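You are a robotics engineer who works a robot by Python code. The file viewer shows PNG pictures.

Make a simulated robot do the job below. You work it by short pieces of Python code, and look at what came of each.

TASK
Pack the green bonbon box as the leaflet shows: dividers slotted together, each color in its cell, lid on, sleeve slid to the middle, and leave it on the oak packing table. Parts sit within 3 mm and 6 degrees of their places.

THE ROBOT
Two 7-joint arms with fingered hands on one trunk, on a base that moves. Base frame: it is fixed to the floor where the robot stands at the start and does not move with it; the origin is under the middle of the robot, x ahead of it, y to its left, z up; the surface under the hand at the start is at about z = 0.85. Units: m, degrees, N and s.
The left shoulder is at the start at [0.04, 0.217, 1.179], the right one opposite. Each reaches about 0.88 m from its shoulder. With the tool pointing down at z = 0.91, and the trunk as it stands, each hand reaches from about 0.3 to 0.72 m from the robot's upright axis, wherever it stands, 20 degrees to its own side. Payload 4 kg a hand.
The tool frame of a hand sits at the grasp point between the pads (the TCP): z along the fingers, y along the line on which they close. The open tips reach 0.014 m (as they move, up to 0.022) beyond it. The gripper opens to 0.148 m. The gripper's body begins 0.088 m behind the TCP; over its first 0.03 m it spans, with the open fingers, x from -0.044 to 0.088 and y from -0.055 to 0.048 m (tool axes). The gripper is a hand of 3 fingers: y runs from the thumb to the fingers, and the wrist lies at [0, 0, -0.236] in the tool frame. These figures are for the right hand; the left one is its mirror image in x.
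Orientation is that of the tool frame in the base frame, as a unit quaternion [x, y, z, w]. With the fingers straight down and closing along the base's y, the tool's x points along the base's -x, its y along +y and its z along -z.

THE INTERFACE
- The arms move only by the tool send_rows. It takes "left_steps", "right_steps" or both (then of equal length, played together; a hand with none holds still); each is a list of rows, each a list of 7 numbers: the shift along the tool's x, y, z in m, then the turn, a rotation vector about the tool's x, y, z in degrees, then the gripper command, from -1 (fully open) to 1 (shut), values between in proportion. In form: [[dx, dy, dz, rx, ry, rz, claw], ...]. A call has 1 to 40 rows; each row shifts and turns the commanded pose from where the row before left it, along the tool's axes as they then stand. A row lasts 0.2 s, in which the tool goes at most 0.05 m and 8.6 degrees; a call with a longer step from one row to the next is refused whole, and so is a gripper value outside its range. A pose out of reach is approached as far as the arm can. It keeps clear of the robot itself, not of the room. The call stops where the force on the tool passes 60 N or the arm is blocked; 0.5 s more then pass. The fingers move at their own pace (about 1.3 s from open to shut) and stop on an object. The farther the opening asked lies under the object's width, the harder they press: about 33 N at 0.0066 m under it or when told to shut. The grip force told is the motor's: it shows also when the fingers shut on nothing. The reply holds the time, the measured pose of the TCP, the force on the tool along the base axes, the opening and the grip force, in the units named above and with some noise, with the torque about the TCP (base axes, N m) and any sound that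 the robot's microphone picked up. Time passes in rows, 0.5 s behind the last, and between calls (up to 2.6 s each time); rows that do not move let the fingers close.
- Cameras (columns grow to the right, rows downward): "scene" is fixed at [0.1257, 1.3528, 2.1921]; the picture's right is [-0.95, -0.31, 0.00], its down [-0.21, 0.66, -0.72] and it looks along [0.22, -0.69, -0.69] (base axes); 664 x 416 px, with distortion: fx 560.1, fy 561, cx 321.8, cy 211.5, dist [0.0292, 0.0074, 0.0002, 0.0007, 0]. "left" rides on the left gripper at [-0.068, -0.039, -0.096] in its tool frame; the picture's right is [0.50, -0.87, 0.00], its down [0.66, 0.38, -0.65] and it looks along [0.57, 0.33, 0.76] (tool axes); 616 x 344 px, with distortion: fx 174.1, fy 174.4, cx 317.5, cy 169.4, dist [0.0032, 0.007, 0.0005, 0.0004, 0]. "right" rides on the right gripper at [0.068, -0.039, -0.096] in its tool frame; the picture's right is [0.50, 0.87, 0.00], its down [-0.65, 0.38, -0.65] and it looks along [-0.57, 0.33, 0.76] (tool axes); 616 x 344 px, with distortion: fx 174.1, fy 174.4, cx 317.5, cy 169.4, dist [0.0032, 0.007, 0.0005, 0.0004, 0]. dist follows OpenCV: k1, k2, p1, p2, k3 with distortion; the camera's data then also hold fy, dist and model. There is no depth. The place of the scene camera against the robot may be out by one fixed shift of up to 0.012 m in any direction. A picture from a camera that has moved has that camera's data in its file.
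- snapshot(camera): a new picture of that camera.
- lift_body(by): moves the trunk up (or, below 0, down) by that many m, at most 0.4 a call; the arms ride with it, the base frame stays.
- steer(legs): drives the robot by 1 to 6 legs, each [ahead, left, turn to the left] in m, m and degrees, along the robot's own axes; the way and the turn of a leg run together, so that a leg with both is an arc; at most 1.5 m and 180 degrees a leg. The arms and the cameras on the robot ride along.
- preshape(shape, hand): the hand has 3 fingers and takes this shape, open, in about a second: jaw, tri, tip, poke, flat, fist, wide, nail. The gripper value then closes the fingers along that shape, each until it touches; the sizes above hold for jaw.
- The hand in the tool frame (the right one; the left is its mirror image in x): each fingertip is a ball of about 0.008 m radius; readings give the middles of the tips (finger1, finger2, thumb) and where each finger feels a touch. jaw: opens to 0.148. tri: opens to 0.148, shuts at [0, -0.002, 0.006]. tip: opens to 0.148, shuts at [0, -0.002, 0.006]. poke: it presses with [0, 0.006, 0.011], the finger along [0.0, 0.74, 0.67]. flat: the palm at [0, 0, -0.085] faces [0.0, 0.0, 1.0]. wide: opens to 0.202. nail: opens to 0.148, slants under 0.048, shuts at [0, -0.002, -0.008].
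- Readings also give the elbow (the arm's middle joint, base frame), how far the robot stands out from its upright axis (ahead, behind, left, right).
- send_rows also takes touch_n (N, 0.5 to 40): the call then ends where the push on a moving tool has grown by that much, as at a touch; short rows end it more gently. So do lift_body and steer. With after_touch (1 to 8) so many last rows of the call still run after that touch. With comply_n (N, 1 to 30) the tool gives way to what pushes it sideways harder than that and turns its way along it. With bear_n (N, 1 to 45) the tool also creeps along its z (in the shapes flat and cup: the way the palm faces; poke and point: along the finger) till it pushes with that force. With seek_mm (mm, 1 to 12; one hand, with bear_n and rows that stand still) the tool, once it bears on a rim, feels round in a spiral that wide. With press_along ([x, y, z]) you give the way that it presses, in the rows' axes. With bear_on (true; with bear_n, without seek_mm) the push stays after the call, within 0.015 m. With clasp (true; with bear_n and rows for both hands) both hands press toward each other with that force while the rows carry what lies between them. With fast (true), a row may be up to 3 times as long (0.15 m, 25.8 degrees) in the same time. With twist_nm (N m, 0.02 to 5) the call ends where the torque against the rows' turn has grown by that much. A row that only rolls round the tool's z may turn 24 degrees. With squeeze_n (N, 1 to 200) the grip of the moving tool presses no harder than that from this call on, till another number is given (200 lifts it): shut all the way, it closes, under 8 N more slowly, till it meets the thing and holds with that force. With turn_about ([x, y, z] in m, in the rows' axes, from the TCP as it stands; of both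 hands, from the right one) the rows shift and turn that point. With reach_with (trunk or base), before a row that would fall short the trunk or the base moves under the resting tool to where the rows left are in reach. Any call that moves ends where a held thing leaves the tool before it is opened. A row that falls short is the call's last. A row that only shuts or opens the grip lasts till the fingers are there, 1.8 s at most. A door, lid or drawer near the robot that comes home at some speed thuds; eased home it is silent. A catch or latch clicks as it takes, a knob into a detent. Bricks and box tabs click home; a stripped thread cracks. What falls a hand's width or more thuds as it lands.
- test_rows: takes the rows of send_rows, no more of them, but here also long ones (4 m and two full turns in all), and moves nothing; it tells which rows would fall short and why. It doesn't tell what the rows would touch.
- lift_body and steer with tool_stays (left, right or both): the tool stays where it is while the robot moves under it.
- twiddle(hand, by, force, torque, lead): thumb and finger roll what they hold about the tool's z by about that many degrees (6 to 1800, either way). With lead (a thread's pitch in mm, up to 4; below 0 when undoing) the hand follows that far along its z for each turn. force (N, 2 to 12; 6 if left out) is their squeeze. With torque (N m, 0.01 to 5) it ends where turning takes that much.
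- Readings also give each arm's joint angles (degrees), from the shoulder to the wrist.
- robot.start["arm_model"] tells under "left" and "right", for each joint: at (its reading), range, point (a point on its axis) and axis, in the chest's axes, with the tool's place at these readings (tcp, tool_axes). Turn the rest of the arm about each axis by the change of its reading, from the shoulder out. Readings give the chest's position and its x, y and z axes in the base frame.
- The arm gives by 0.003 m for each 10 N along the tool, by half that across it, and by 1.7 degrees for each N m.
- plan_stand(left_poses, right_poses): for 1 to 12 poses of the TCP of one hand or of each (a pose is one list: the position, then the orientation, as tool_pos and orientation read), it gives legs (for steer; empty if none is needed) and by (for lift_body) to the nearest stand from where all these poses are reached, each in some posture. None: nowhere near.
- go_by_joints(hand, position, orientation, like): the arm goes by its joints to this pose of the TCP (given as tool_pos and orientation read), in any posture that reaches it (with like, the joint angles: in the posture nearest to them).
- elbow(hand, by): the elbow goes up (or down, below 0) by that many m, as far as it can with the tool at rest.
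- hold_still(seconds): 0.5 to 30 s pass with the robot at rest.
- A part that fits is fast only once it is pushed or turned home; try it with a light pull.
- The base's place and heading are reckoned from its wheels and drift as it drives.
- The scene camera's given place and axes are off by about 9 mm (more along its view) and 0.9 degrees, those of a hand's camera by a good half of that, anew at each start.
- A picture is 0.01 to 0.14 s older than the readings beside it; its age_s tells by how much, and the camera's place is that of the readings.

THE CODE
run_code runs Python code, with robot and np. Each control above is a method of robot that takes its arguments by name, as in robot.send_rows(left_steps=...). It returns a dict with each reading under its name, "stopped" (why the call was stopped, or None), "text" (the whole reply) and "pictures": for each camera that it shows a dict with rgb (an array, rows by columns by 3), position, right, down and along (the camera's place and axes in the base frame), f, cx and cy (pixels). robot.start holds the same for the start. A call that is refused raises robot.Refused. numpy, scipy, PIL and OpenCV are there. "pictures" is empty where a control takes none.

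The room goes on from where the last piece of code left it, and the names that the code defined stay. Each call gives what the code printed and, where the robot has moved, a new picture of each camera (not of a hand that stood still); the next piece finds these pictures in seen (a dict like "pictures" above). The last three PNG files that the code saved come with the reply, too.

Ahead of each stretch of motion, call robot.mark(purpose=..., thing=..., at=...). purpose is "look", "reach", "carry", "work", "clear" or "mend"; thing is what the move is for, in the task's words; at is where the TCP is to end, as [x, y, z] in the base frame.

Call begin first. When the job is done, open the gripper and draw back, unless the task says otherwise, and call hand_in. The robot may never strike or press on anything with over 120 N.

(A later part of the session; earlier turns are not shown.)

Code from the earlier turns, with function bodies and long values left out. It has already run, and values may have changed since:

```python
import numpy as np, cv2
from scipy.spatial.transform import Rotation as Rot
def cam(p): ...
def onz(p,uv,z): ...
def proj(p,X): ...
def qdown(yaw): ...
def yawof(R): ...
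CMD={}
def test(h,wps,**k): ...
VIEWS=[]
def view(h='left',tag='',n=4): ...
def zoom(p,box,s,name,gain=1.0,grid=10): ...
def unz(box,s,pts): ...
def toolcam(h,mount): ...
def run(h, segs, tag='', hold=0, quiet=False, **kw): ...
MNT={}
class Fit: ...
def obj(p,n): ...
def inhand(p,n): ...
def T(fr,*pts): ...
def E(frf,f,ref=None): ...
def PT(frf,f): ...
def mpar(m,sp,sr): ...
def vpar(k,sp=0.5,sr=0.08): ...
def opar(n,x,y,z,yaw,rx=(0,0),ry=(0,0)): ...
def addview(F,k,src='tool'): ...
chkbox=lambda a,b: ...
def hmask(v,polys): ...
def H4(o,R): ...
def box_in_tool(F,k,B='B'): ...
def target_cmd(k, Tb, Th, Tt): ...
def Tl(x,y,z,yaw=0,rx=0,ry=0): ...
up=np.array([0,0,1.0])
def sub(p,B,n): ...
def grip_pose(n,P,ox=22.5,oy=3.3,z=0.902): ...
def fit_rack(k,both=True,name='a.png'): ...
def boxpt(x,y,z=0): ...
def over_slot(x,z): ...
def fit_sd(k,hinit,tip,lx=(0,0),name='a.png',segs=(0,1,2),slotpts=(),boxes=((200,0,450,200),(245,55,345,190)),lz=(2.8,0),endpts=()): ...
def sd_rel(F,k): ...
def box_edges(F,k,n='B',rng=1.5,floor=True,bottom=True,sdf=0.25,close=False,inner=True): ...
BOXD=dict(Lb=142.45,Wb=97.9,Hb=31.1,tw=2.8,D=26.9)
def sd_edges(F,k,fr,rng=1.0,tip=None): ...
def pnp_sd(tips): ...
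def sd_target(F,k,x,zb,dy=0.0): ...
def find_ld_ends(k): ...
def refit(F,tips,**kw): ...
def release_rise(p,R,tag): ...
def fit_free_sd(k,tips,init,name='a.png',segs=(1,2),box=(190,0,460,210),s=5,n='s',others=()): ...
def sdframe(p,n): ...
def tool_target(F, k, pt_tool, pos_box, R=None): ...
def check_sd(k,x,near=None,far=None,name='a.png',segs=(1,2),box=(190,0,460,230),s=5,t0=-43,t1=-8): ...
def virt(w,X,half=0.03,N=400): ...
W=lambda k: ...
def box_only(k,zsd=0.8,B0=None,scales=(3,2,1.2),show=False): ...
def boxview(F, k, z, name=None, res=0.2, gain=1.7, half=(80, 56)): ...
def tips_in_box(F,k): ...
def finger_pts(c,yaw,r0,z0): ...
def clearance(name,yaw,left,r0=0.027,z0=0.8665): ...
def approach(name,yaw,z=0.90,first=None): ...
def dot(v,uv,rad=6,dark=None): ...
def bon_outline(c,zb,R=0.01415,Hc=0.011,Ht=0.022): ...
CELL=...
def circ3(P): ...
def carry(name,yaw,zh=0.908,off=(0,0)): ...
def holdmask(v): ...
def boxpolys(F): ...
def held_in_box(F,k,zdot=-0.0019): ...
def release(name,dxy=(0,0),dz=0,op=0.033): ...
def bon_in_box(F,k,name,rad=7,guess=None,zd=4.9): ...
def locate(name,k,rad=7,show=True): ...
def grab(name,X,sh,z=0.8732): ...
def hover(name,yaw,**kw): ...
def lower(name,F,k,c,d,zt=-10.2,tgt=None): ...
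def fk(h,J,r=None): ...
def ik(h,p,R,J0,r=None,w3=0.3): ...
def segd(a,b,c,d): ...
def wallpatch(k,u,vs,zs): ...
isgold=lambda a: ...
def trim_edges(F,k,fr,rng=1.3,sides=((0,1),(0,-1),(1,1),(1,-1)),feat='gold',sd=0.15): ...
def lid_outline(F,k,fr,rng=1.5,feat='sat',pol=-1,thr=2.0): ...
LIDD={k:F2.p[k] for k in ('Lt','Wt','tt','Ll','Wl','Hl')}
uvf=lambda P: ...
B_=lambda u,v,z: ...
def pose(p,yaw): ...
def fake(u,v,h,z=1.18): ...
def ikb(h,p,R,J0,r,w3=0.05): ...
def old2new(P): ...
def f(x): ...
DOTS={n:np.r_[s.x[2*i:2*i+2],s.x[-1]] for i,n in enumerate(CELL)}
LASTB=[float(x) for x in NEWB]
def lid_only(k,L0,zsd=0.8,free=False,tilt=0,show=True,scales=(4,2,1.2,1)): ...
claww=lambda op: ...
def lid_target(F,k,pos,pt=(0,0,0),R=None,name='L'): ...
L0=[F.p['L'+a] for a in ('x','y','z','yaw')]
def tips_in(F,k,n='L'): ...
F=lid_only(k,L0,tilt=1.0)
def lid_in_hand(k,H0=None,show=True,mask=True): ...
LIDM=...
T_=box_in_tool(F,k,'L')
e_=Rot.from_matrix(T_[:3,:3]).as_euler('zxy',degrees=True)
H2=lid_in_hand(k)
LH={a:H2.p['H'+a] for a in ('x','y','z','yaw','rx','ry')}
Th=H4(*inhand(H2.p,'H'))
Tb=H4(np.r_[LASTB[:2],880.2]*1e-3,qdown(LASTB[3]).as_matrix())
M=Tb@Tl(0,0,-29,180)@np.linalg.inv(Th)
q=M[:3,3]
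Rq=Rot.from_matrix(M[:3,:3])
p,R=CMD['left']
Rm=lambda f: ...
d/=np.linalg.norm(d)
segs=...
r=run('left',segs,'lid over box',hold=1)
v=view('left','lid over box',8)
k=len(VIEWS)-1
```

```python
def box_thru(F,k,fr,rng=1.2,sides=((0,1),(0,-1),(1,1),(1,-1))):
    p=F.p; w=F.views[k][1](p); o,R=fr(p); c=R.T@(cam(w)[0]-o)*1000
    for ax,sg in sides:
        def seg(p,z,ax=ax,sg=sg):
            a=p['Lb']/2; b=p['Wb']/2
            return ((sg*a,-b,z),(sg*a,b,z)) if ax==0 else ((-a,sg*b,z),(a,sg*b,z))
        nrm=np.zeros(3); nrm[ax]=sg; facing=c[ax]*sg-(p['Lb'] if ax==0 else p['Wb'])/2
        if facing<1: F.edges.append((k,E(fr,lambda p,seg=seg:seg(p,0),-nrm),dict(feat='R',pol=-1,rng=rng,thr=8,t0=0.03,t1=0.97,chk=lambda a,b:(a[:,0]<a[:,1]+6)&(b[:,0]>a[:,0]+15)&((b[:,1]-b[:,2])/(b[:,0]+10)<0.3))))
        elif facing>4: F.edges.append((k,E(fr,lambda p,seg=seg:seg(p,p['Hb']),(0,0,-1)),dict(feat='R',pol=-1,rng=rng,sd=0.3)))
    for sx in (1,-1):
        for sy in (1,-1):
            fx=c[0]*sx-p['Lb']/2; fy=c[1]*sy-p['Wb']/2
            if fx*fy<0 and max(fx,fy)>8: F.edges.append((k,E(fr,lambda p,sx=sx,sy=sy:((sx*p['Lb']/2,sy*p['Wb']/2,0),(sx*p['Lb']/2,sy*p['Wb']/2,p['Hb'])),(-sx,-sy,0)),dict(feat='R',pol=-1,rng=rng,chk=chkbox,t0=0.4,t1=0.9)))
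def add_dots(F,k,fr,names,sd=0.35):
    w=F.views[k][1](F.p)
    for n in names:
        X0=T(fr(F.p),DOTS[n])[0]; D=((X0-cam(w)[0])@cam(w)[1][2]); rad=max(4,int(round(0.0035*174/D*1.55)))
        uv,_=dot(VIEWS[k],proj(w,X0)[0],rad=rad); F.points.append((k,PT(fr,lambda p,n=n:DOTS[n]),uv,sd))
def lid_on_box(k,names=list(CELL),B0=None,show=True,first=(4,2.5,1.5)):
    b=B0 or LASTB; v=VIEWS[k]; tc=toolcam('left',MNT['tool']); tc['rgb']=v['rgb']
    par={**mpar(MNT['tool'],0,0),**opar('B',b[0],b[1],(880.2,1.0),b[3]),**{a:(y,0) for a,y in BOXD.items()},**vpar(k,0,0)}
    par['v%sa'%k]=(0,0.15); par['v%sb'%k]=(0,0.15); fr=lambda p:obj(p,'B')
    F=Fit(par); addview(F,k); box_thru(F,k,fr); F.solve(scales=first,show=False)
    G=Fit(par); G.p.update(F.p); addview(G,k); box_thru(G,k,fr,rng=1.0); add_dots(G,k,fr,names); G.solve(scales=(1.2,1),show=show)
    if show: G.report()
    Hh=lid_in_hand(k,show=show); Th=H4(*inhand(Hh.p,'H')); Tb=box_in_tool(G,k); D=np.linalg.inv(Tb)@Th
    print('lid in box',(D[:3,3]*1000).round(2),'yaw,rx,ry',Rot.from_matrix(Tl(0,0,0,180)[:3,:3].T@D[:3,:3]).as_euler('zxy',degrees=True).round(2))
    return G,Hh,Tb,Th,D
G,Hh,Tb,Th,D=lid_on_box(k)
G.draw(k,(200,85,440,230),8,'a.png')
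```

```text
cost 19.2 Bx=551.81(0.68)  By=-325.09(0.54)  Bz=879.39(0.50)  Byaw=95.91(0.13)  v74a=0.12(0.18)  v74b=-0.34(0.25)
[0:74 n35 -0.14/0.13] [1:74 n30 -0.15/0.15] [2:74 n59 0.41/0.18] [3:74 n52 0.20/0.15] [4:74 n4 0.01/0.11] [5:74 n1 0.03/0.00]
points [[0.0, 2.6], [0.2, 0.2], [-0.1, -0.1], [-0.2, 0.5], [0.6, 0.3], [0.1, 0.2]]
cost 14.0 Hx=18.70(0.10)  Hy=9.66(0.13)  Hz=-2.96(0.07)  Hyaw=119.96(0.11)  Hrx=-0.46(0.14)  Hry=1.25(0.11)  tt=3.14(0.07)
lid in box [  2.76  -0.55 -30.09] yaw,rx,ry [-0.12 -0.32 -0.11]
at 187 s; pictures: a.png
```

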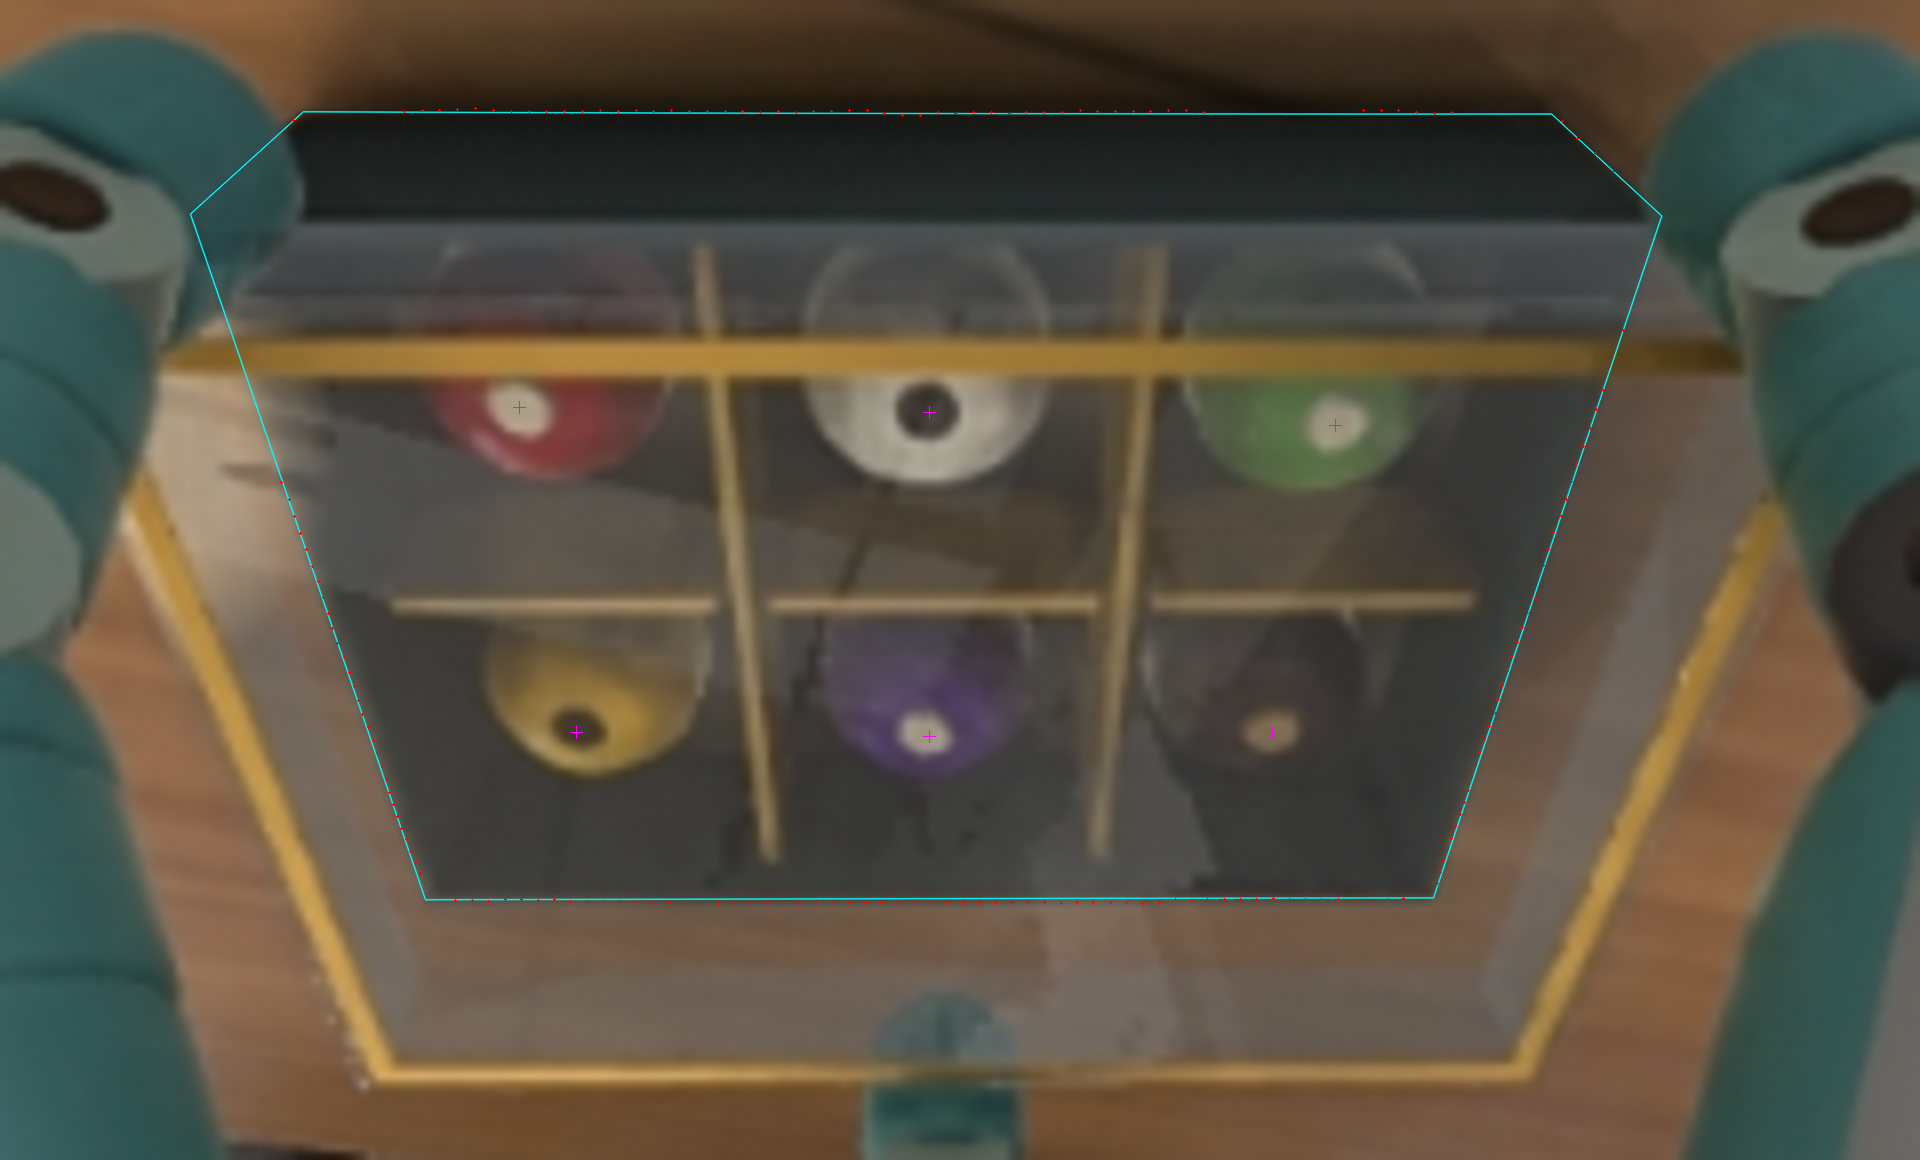

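```python
LH={a:Hh.p['H'+a] for a in ('x','y','z','yaw','rx','ry')}; LASTB=[G.p['Bx'],G.p['By'],880.2,G.p['Byaw']]
q,Rq=target_cmd(k,Tb,Th,Tl(0,0,-21.0,180)); p,R=CMD['left']; Rq=R*Rot.from_rotvec((R.inv()*Rq).as_rotvec()*0.6); q=tool_target(G,k,Th[:3,3]*1000,(0,0,-21.0),Rq); print(((q-p)*1000).round(1))
r=run('left',[([(np.r_[q[:2],p[2]-0.004],Rq,None)],dict(n=1)),([(q+0.0015*up,Rq,None)],dict(n=1)),([(q,Rq,None)],dict(n=1))],'lid near rim',hold=1)
v=view('left','lid near rim',8); k=len(VIEWS)-1; v['mask']=hmask(v,LIDM)
G,Hh,Tb,Th,D=lid_on_box(k,names=['yellow','purple','brown','green','white'])
G.draw(k,(200,85,436,230),8,'a.png',gain=1.5)
```

```text
[-0.9  2.7 -9.2]
lid near rim rows 4 stopped None pos [ 0.5719 -0.3216  0.8985] yaw 35.89 err mm [ 1.3 -2.6  0.8] eang [ 0.43 -0.01  0.29]
   F [-0.5, 1.3, -0.3] M [0.0, -0.03, 0.01] open 0.1376 grip 6.7 J [85.5, 11.2, -91.1, 96.7, -130.7, 108.4, 2.4]
   tips [[-0.0624, 0.0332, 0.0078], [0.0674, 0.0379, 0.0046], [0.0004, -0.0758, 0.0073]]
   extra left_touch [[-0.0582, 0.0369, 0.0024], [0.063, 0.0357, -0.0016], [0.0054, -0.0717, 0.0005]]
cost 8.9 Bx=551.29(0.57)  By=-325.91(0.42)  Bz=878.83(0.43)  Byaw=95.81(0.13)  v75a=0.07(0.15)  v75b=-0.24(0.22)
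[0:75 n32 -0.08/0.16] [1:75 n35 -0.06/0.10] [2:75 n60 0.21/0.14] [3:75 n56 0.30/0.29] [4:75 n1 0.20/0.00] [5:75 n1 -0.07/0.00]
points [[-0.2, 0.5], [0.3, 0.1], [0.1, 0.2], [0.0, 0.0], [0.2, 0.4]]
cost 11.5 Hx=18.79(0.10)  Hy=9.51(0.13)  Hz=-3.11(0.07)  Hyaw=119.87(0.11)  Hrx=-0.62(0.15)  Hry=1.22(0.11)  tt=3.13(0.07)
lid in box [ -1.06  -0.31 -21.96] yaw,rx,ry [-0.22  0.09  0.66]
at 188 s; pictures: scene, left, a.png
```

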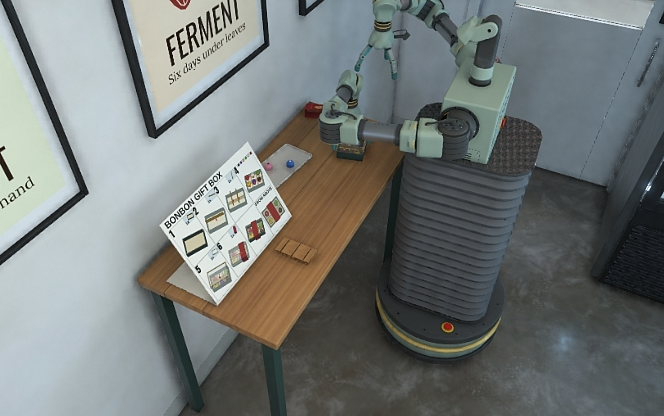

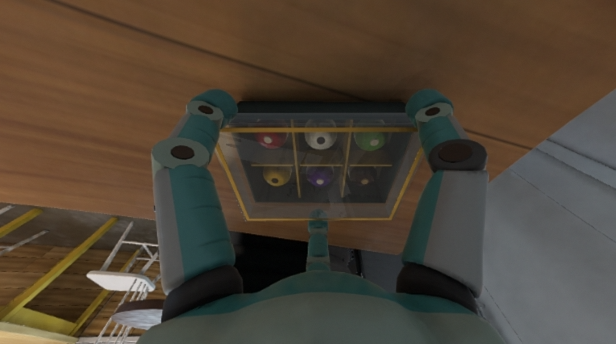

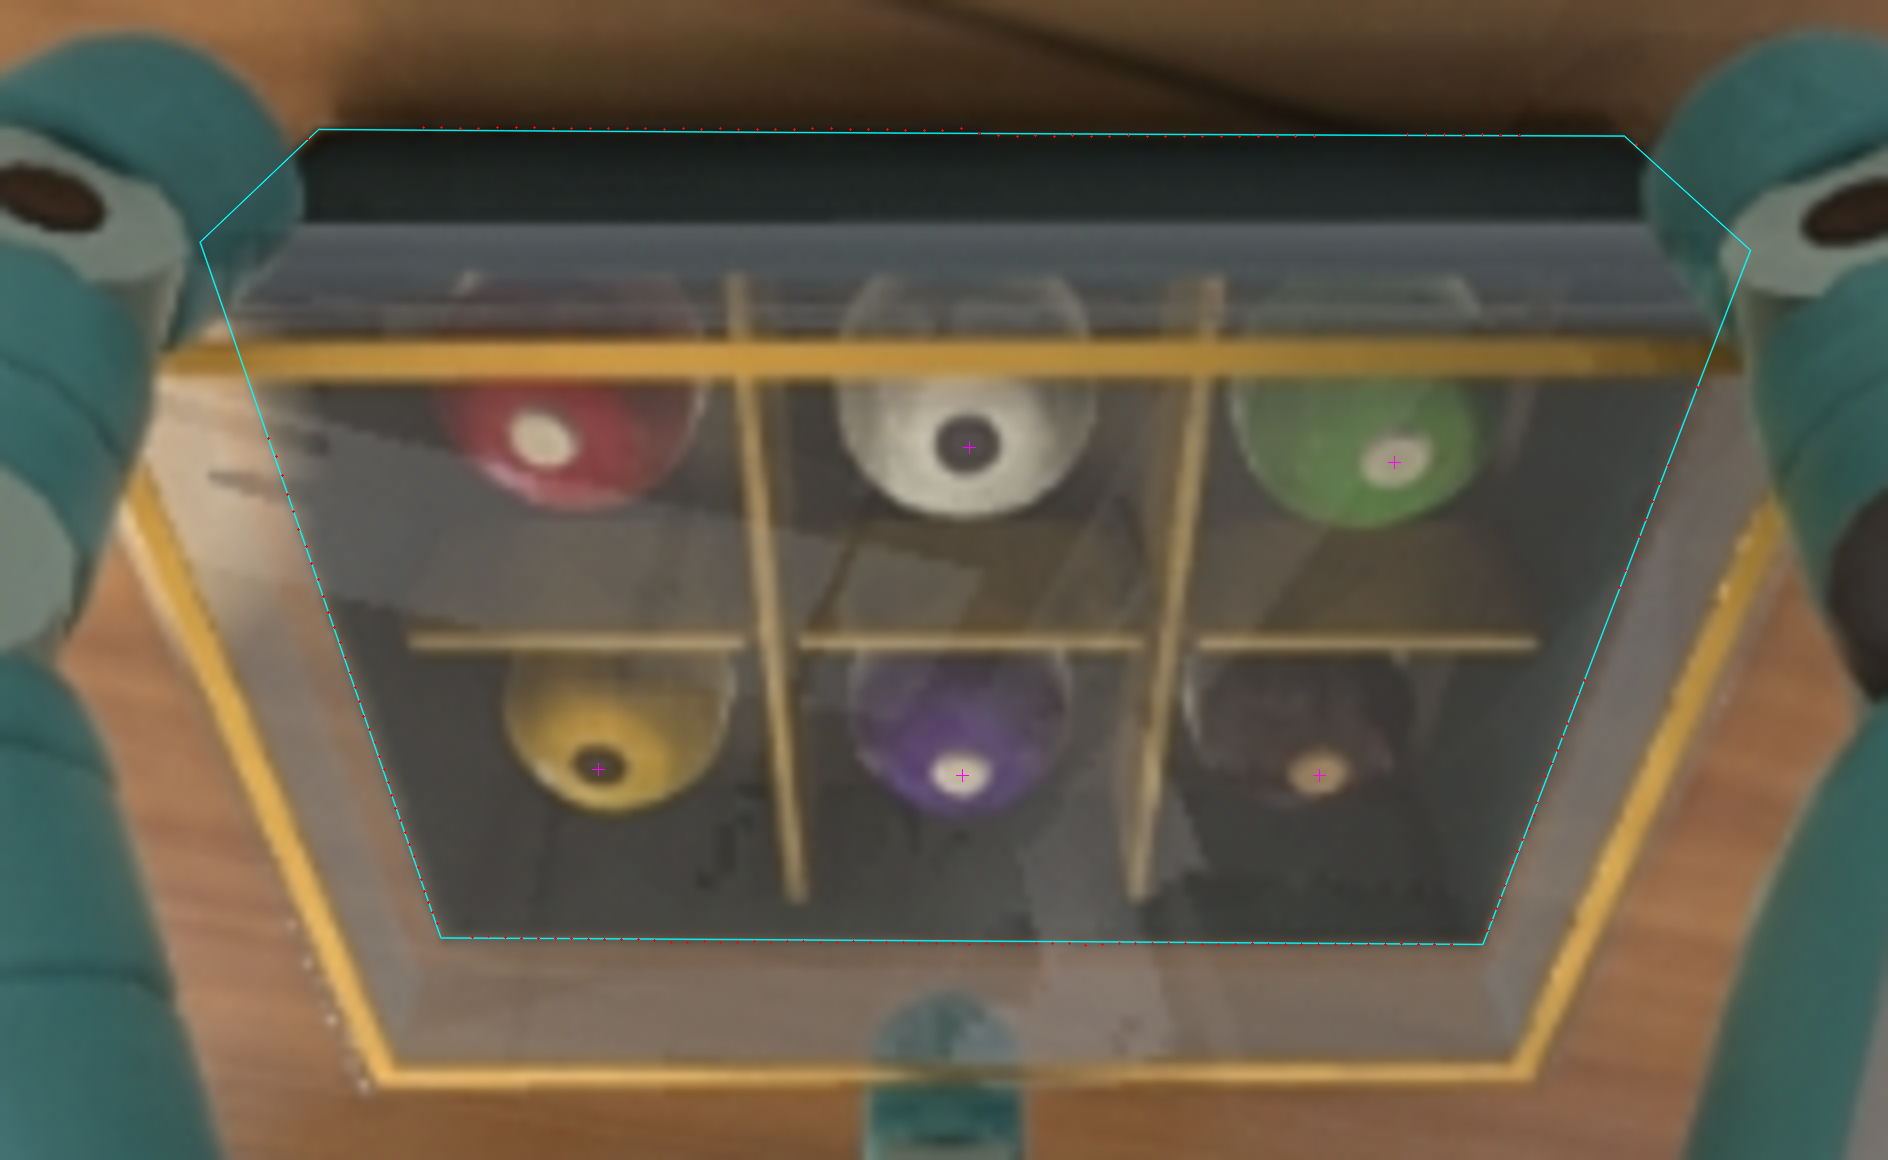

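```python
LH={a:Hh.p['H'+a] for a in ('x','y','z','yaw','rx','ry')}
def lid_step(tz,gain=0.8,rg=0.5,n=2,tx=0,ty=0,**kw):
    global k,G,Hh,Tb,Th,D,LH
    q,Rq=target_cmd(k,Tb,Th,Tl(0,0,tz,180)); p,R=CMD['left']; Rq=R*Rot.from_rotvec((R.inv()*Rq).as_rotvec()*rg)
    tg=(D[0,3]*1000*(1-gain)+tx,D[1,3]*1000*(1-gain)+ty,tz); q=tool_target(G,k,Th[:3,3]*1000,tg,Rq); print('shift',((q-p)*1000).round(1),'turn',np.degrees((Rq*R.inv()).as_rotvec()).round(2))
    r=run('left',[([(q,Rq,None)],dict(n=n,ease=False))],'lid step',hold=0 if kw else 1,**kw)
    v=view('left','lid step',8); k=len(VIEWS)-1; v['mask']=hmask(v,LIDM)
    G,Hh,Tb,Th,D=lid_on_box(k,first=(2,1.5)); LH={a:Hh.p['H'+a] for a in ('x','y','z','yaw','rx','ry')}
    G.draw(k,(200,85,436,230),8,'a.png',gain=1.5)
lid_step(-19.8)
```

```text
shift [-0.2 -0.9 -2.1] turn [-0.32 -0.08 -0.11]
lid step rows 3 stopped None pos [ 0.5706 -0.3223  0.8972] yaw 35.38 err mm [ 0.1 -2.4  1.6] eang [ 0.25 -0.21 -0.12]
   F [0.3, 0.6, 0.3] M [-0.02, 0.01, -0.01] open 0.1376 grip 7.0 J [85.1, 11.3, -91.1, 96.9, -131.0, 107.8, 2.3]
   tips [[-0.0624, 0.0332, 0.0078], [0.0674, 0.0379, 0.0046], [0.0004, -0.0758, 0.0073]]
   extra left_touch [[-0.058, 0.0364, 0.0019], [0.0627, 0.0358, -0.0013], [0.0057, -0.072, -0.0001]]
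cost 13.2 Bx=550.46(0.57)  By=-325.47(0.62)  Bz=880.64(0.43)  Byaw=95.91(0.16)  v76a=0.25(0.22)  v76b=-0.20(0.21)
[0:76 n38 -0.04/0.23] [1:76 n32 -0.12/0.12] [2:76 n60 0.26/0.10] [3:76 n57 0.19/0.29] [4:76 n1 0.08/0.00]
points [[0.3, -0.4], [0.2, 0.6], [0.4, 0.3], [-0.0, 0.4], [0.5, 0.2], [0.4, 0.3]]
cost 12.0 Hx=18.78(0.10)  Hy=9.54(0.14)  Hz=-3.11(0.07)  Hyaw=119.85(0.11)  Hrx=-0.60(0.15)  Hry=1.26(0.11)  tt=3.12(0.07)
lid in box [ -0.54   0.34 -18.81] yaw,rx,ry [ 0.38 -0.09  0.28]
at 189 s; pictures: scene, a.png
```

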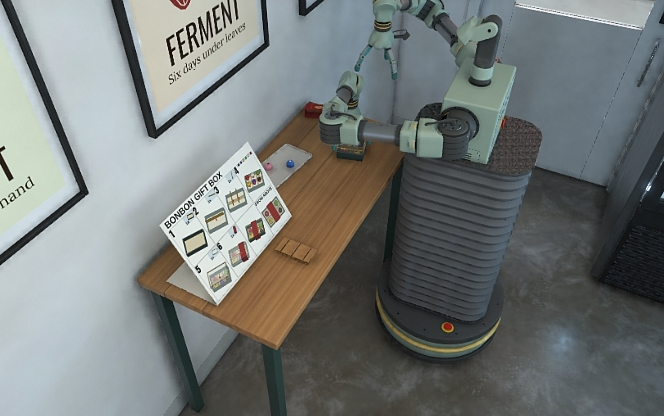

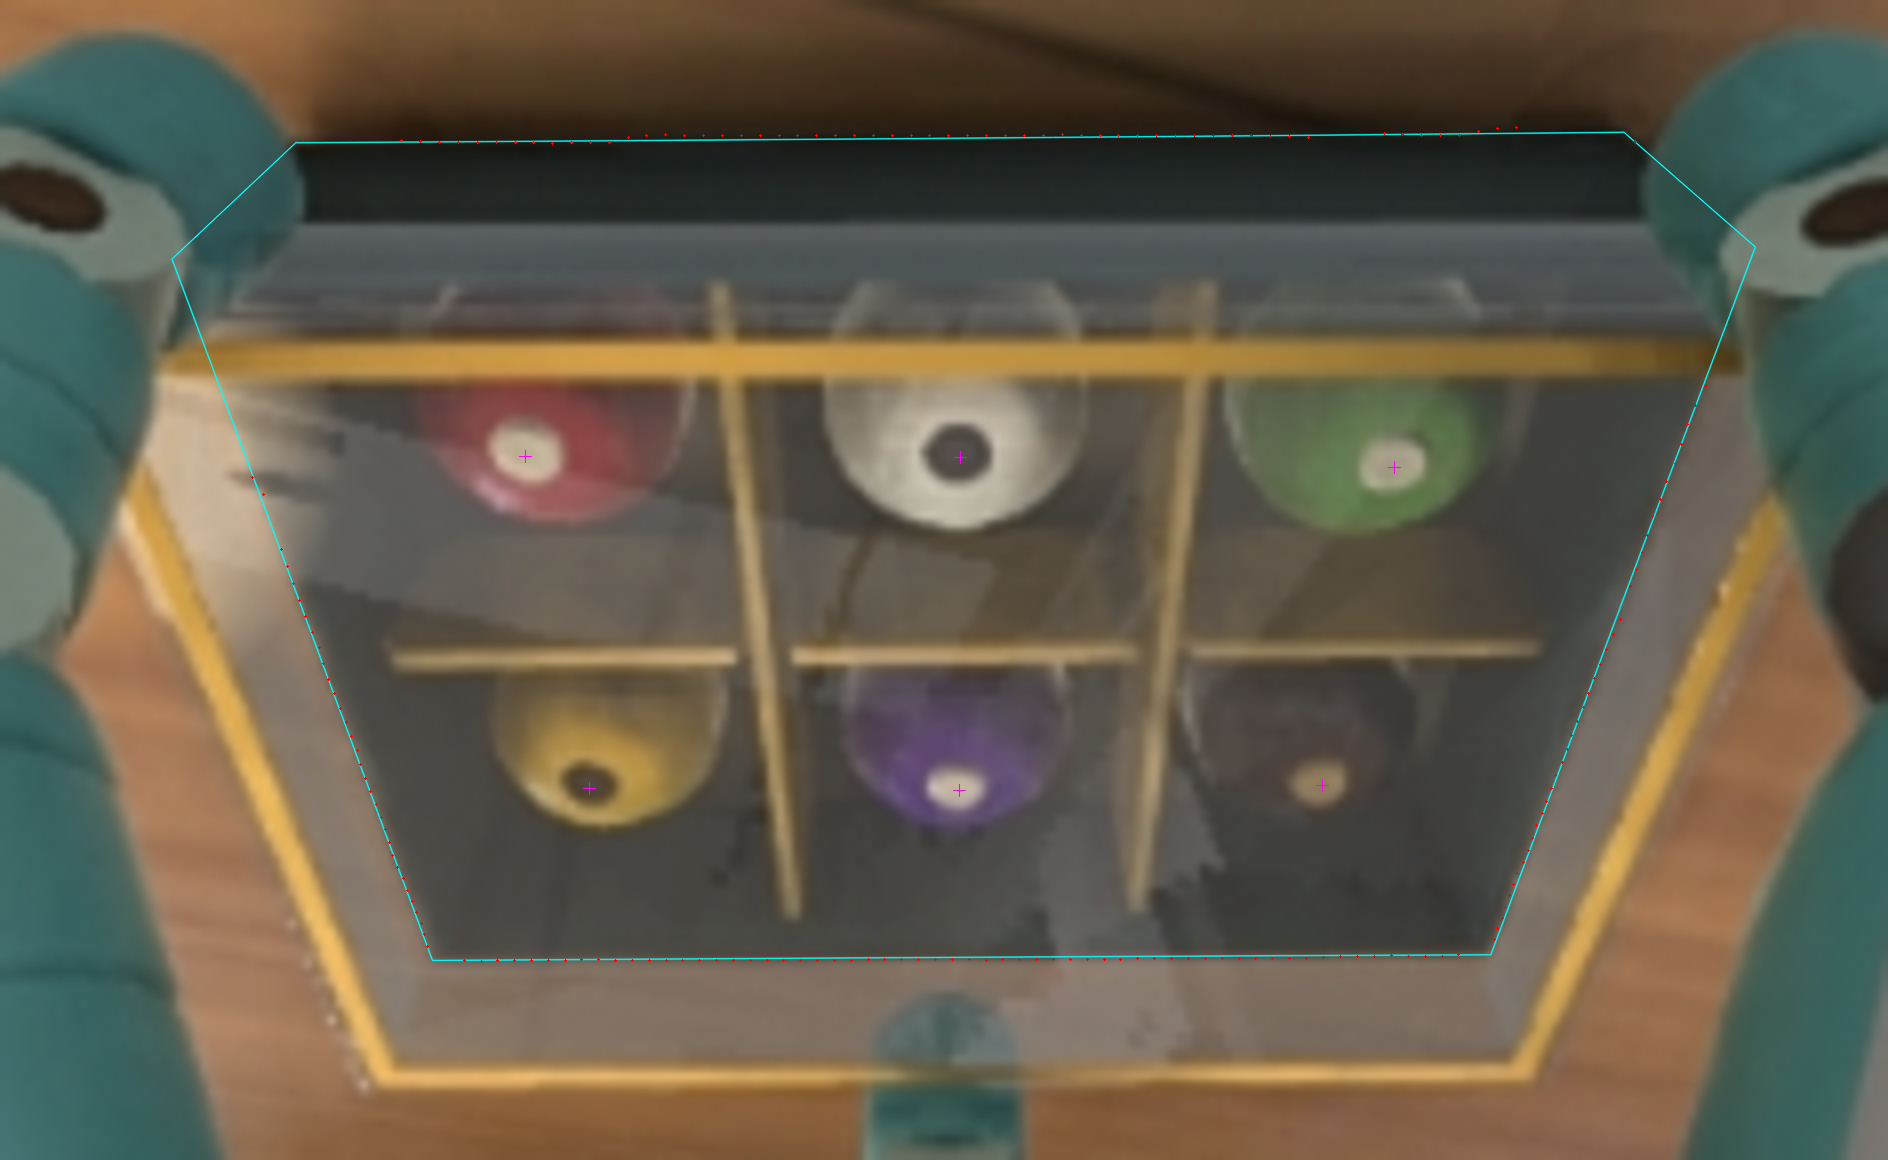

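```python
par={**mpar(MNT['tool'],0,0),**opar('L',564.5,-35.5,868.3,-19.14),**{a:(y,0.2) for a,y in LIDD.items()},'Li':(144.3,None),'Wi':(99.7,None)}
kk=[70,71,1]
par.update({'Mx':(563,None),'My':(-30.3,None),'Mz':(868,0.5),'Myaw':(-18.7,None),'Mrx':(0,0),'Mry':(0,0)})
for i in kk: par.update(vpar(i,0.8,0.1))
F3=Fit(par)
for i in kk:
    nm='M' if i==1 else 'L'; fr=lambda p,nm=nm:obj(p,nm); addview(F3,i); trim_edges(F3,i,fr)
F3.solve(scales=(3,1.5),show=False)
for i in kk:
    nm='M' if i==1 else 'L'; fr=lambda p,nm=nm:obj(p,nm); lid_outline(F3,i,fr,rng=1.0)
    w=F3.views[i][1](F3.p); o,R_=fr(F3.p); c=R_.T@(cam(w)[0]-o)*1000
    for ax in (0,1):
        for sg in (1,-1):
            def seg(p,ax=ax,sg=sg):
                a=p['Li']/2; b=p['Wi']/2; z=p['Hl']
                return ((sg*a,-b,z),(sg*a,b,z)) if ax==0 else ((-a,sg*b,z),(a,sg*b,z))
            if c[ax]*sg-(72 if ax==0 else 50)<-50: F3.edges.append((i,E(fr,seg,(0,0,-1)),dict(feat='sat',pol=-1,rng=1.5,sd=0.3,thr=1.0,t0=0.3 if ax==0 else 0.08,t1=0.7 if ax==0 else 0.92)))
F3.solve(scales=(1.3,1),only=lambda k:k[0]!='v'); F3.report()
F3.draw(71,(200,95,436,220),8,'a.png',gain=1.5);
```

```text
cost 35.3 Lx=564.48(1.29)  Ly=-35.57(0.60)  Lz=868.67(0.66)  Lyaw=-19.14(0.09)  Lt=140.93(0.17)  Wt=96.66(0.13)  tt=3.23(0.05)  Ll=149.13(0.20)  Wl=104.45(0.19)  Hl=18.35(0.39)  Li=-17072.59(9081.74)  Wi=-610.40(7.71)  Mx=562.59(0.92)  My=-30.49(0.94)  Mz=867.98(0.44)  Myaw=-18.67(0.13)
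[0:70 n41 -0.03/0.16] [1:70 n38 -0.10/0.08] [2:70 n41 -0.00/0.09] [3:70 n38 0.01/0.13] [4:70 n60 -0.05/0.05] [5:70 n60 -0.08/0.04] [6:70 n56 0.14/0.06] [7:70 n54 0.13/0.05] [8:71 n43 -0.07/0.10] [9:71 n40 -0.11/0.09] [10:71 n43 -0.03/0.09] [11:71 n40 -0.00/0.17] [12:71 n60 -0.02/0.06] [13:71 n60 -0.09/0.09] [14:71 n54 0.19/0.12] [15:71 n56 0.18/0.12] [16:1 n25 0.18/0.10] [17:1 n24 0.22/0.05] [18:1 n36 -0.04/0.07] [19:1 n33 -0.02/0.06] [20:1 n48 -0.05/0.09] [21:1 n45 0.07/0.06] [22:1 n43 0.15/0.05] [23:1 n41 0.13/0.06] [24:70 n60 -0.02/0.10] [25:70 n4 -0.14/0.05] [26:70 n4 0.22/0.13] [30:71 n60 -0.32/0.21] [31:71 n5 -0.15/0.18] [32:71 n5 0.31/0.04] [36:1 n38 0.60/0.13] [38:1 n9 -0.03/0.71]
code4:6: RuntimeWarning: invalid value encountered in cast
  cv2.polylines(big,[np.int32(np.round(uv*16))],closed,col,1,cv2.LINE_AA,4)
at 189 s; pictures: a.png
```

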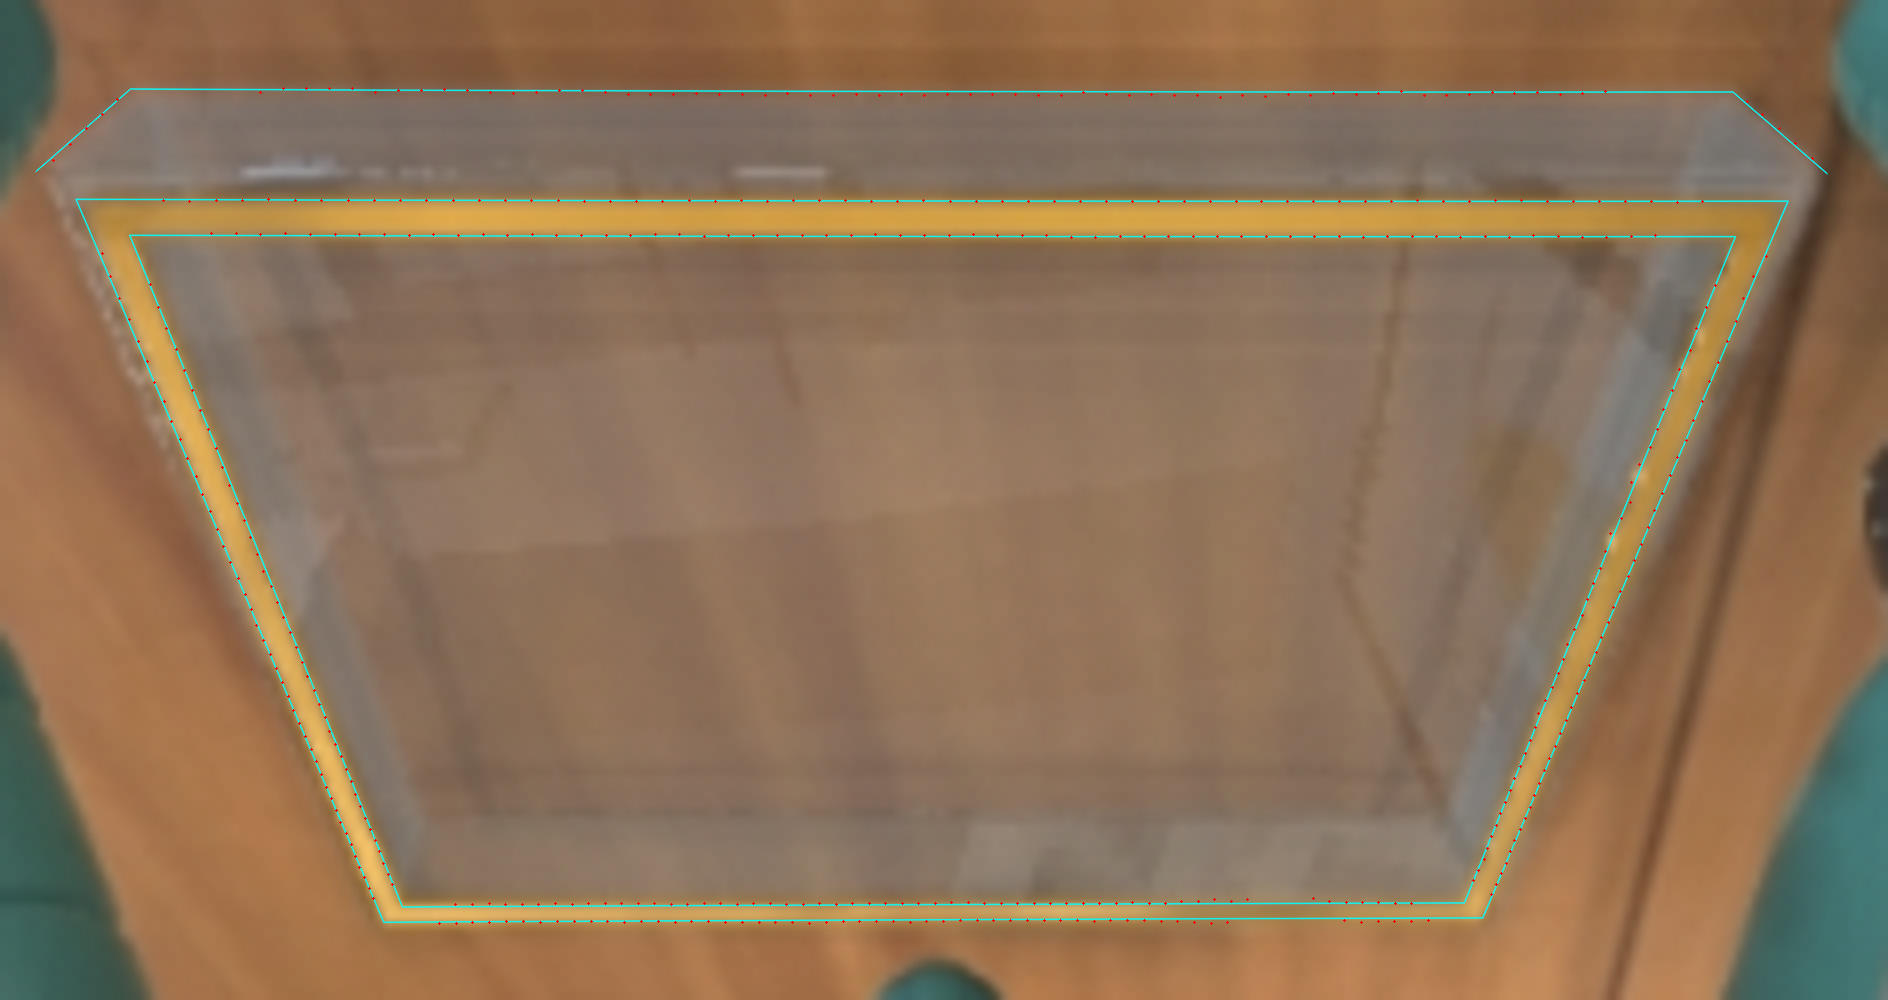

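```python
w=F3.views[71][1](F3.p); o,R_=obj(F3.p,'L')
for pt in [(428,818),(1445,815),(196,240),(1648,262),(320,545),(1520,635),(1300,816)]:
    X=onz(w,unz((200,95),8,[pt])[0],o[2]-0.0186); print(pt,(R_.T@(X-o)*1000).round(1))
```

```text
(428, 818) [ 71.6 -51.2  18.6]
(1445, 815) [-72.8 -51.3  18.6]
(196, 240) [73.9 37.  18.6]
(1648, 262) [-72.7  34.7  18.6]
(320, 545) [72.7 -1.9 18.6]
(1520, 635) [-73.9 -16.7  18.6]
(1300, 816) [-52.1 -51.4  18.6]
at 189 s; pictures: none, as the robot has not moved
```

```python
robot.mark(purpose='work',thing='lid',at=[float(x) for x in CMD['left'][0]-0.017*up])
lid_step(-0.3,gain=0.6,rg=0.3,n=11,touch_n=2.5)
```

```text
shift [  0.1  -0.4 -18.5] turn [-0.08  0.02  0.11]
lid step rows 11 stopped stopped in row 11 (left hand): the force on the tool changed by as much as was asked; the commanded pose now lies on the row's line, as far along as the tool got pos [ 0.5722 -0.3206  0.8811] yaw 35.38 err mm [ 1.6 -0.3  4. ] eang [ 0.3  -0.12 -0.23]
   F [-1.4, -0.3, 1.0] M [-0.03, 0.02, 0.02] open 0.1386 grip 7.3 J [83.6, 11.4, -91.9, 96.5, -131.8, 106.4, 2.7]
   tips [[-0.0624, 0.0332, 0.0078], [0.0674, 0.0379, 0.0046], [0.0007, -0.0756, 0.0083]]
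   extra left_touch [[-0.0581, 0.0355, 0.002], [0.0628, 0.0367, -0.0011], [0.005, -0.0718, 0.0005]]
   extra stopped in row 11 (left hand) the force on the tool changed by as much as was asked; the commanded pose now lies on the row's line, as far along as the tool got
cost 72.6 Bx=543.36(0.47)  By=-249.45(0.69)  Bz=881.47(0.60)  Byaw=98.33(0.20)  v77a=4.33(0.41)  v77b=-0.08(0.20)
[0:77 n3 0.00/0.02] [2:77 n14 0.09/0.34] [3:77 n29 0.27/0.46]
points [[-1.3, 0.1], [4.9, 3.9], [0.7, -1.1], [-3.8, -0.4], [-3.6, 2.9], [2.7, -0.0]]
cost 31.3 Hx=19.04(0.10)  Hy=9.09(0.16)  Hz=-2.96(0.07)  Hyaw=120.14(0.11)  Hrx=-0.57(0.16)  Hry=0.95(0.14)  tt=3.21(0.07)
lid in box [67.5   1.66 -1.41] yaw,rx,ry [ 3.06 -0.74  4.43]
at 192 s; pictures: scene, left, a.png
```

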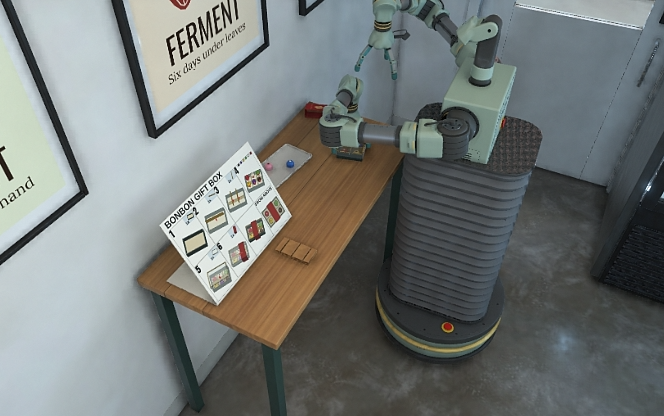

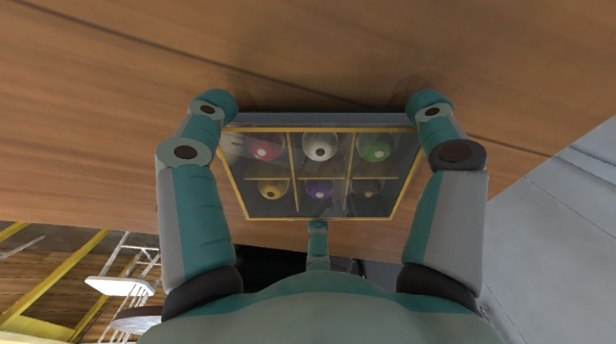

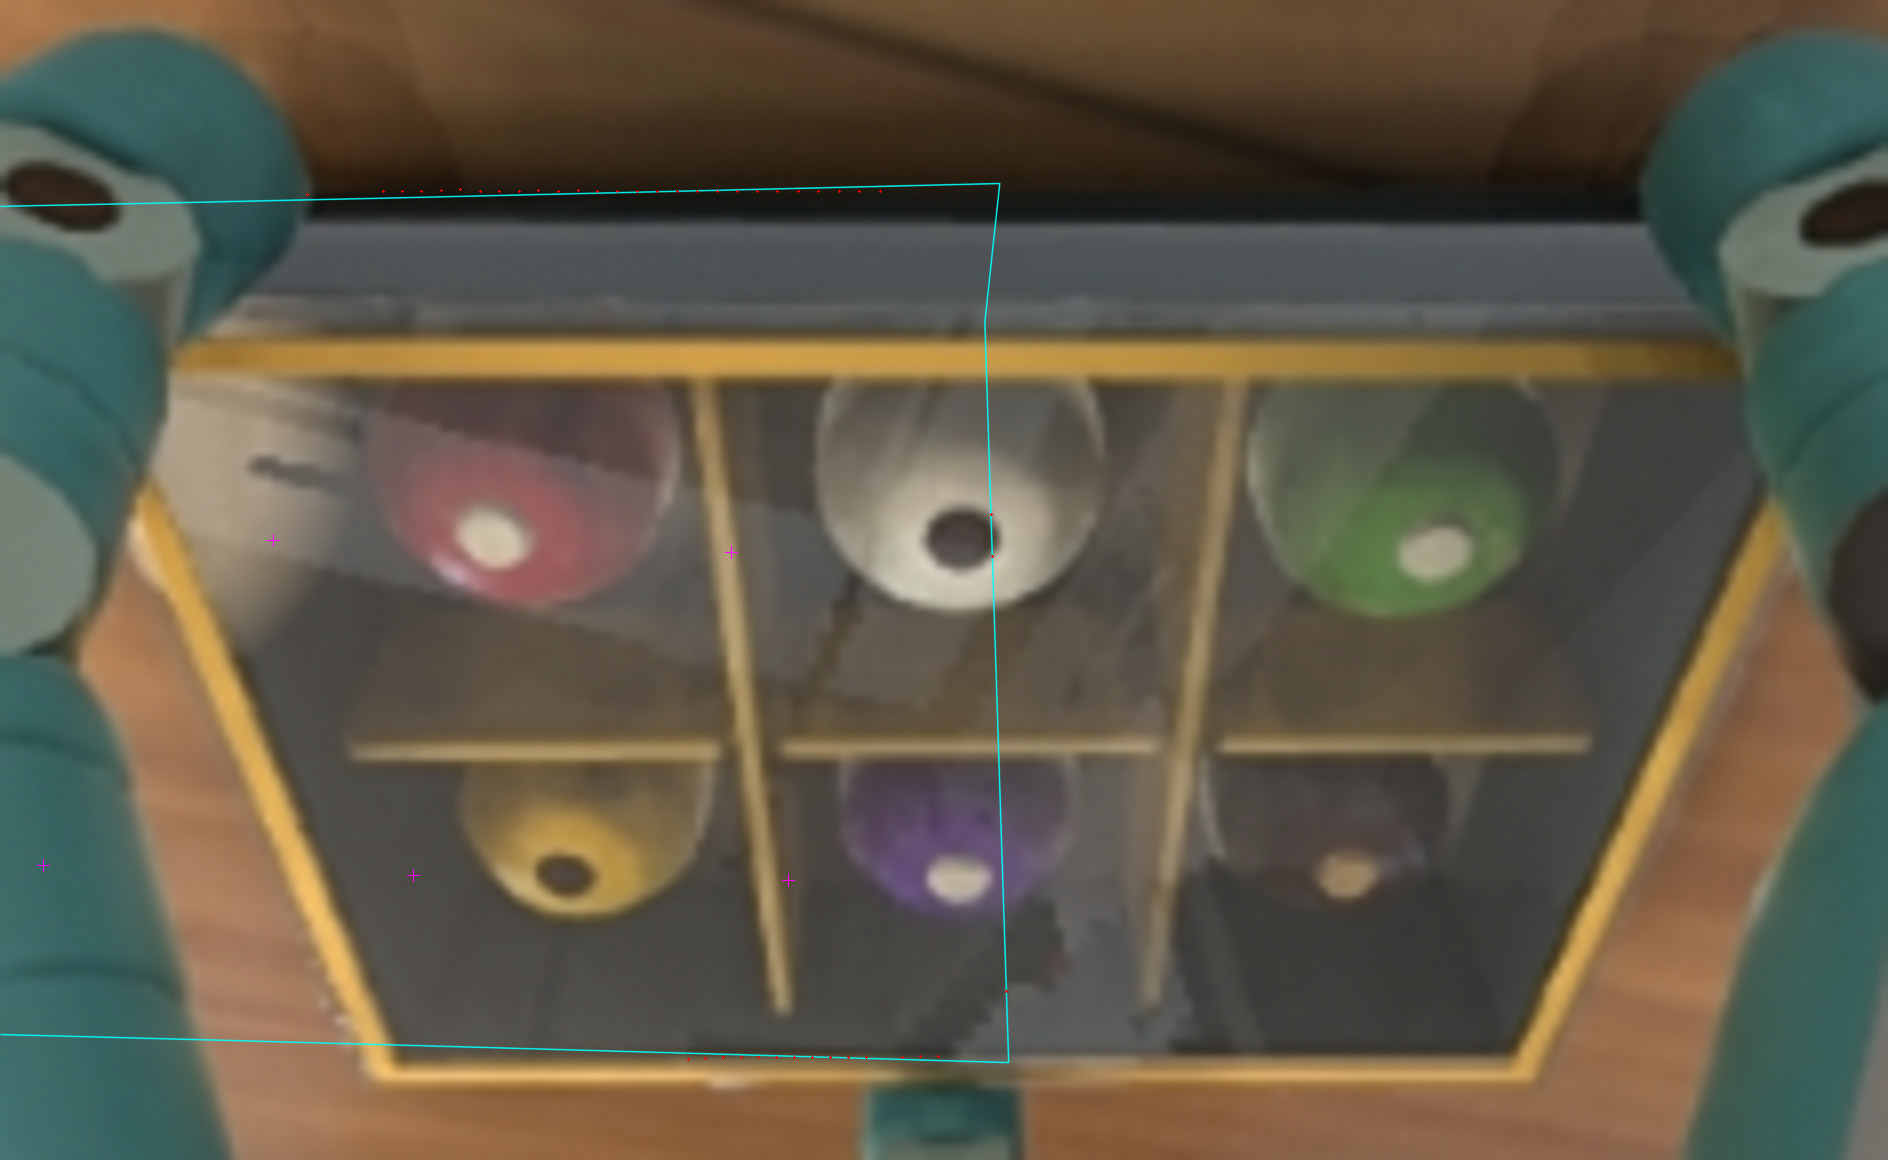

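```python
def box_by_dots(k,B0=None,names=list(CELL),zsd=1.0,bottom=True,show=True,tilt=0):
    b=B0 or LASTB
    par={**mpar(MNT['tool'],0,0),**opar('B',(b[0],10),(b[1],10),(b[2],zsd),(b[3],3),(0,tilt),(0,tilt)),**{a:(y,0) for a,y in BOXD.items()},**vpar(k,0,0)}
    par['v%sa'%k]=(0,0.15); par['v%sb'%k]=(0,0.15); fr=lambda p:obj(p,'B'); P_=None
    for it in range(2):
        F=Fit(par); 
        if P_: F.p.update(P_)
        addview(F,k); add_dots(F,k,fr,names,sd=0.3)
        if bottom and it:
            w=F.views[k][1](F.p); o,R=fr(F.p); c=R.T@(cam(w)[0]-o)*1000
            for ax in (0,1):
                for sg in (1,-1):
                    if c[ax]*sg-(71.2 if ax==0 else 49)>25:
                        F.edges.append((k,E(fr,lambda p,ax=ax,sg=sg:((sg*71.2,-49,31.1),(sg*71.2,49,31.1)) if ax==0 else ((-71.2,sg*48.95,31.1),(71.2,sg*48.95,31.1)),(0,0,-1)),dict(feat='R',pol=-1,rng=1.2,sd=0.35)))
        F.solve(scales=(1,1),show=show and it); P_=F.p
    if show: F.report()
    return F
def lid_rel(G,k):
    Hh=lid_in_hand(k,show=False); Th=H4(*inhand(Hh.p,'H')); Tb=box_in_tool(G,k); D=np.linalg.inv(Tb)@Th
    print('lid in hand',{a:round(Hh.p['H'+a],2) for a in ('x','y','z','yaw','rx','ry')})
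    print('lid in box',(D[:3,3]*1000).round(2),'yaw,rx,ry',Rot.from_matrix(Tl(0,0,0,180)[:3,:3].T@D[:3,:3]).as_euler('zxy',degrees=True).round(2)); return Hh,Tb,Th,D
LASTB=[551.3,-325.4,880.0,95.9]
G=box_by_dots(k); Hh,Tb,Th,D=lid_rel(G,k)
G.draw(k,(200,85,436,230),8,'a.png',gain=1.5,polys=boxpolys(G)[:1]+boxpolys(G)[2:]);
```

```text
cost 6.6 Bx=551.40(0.37)  By=-324.33(0.33)  Bz=880.37(0.40)  Byaw=95.68(0.21)  v77a=-0.02(0.15)  v77b=0.00(0.14)
[0:77 n57 0.10/0.29]
points [[0.1, -0.3], [-0.0, 0.6], [0.0, -0.2], [-0.4, -1.6], [0.2, 0.1], [-0.0, 0.1]]
lid in hand {'x': np.float64(19.04), 'y': np.float64(9.09), 'z': np.float64(-2.96), 'yaw': np.float64(120.14), 'rx': np.float64(-0.57), 'ry': np.float64(0.95)}
lid in box [-0.07  0.04 -3.27] yaw,rx,ry [ 0.44 -0.03  0.13]
at 192 s; pictures: a.png
```

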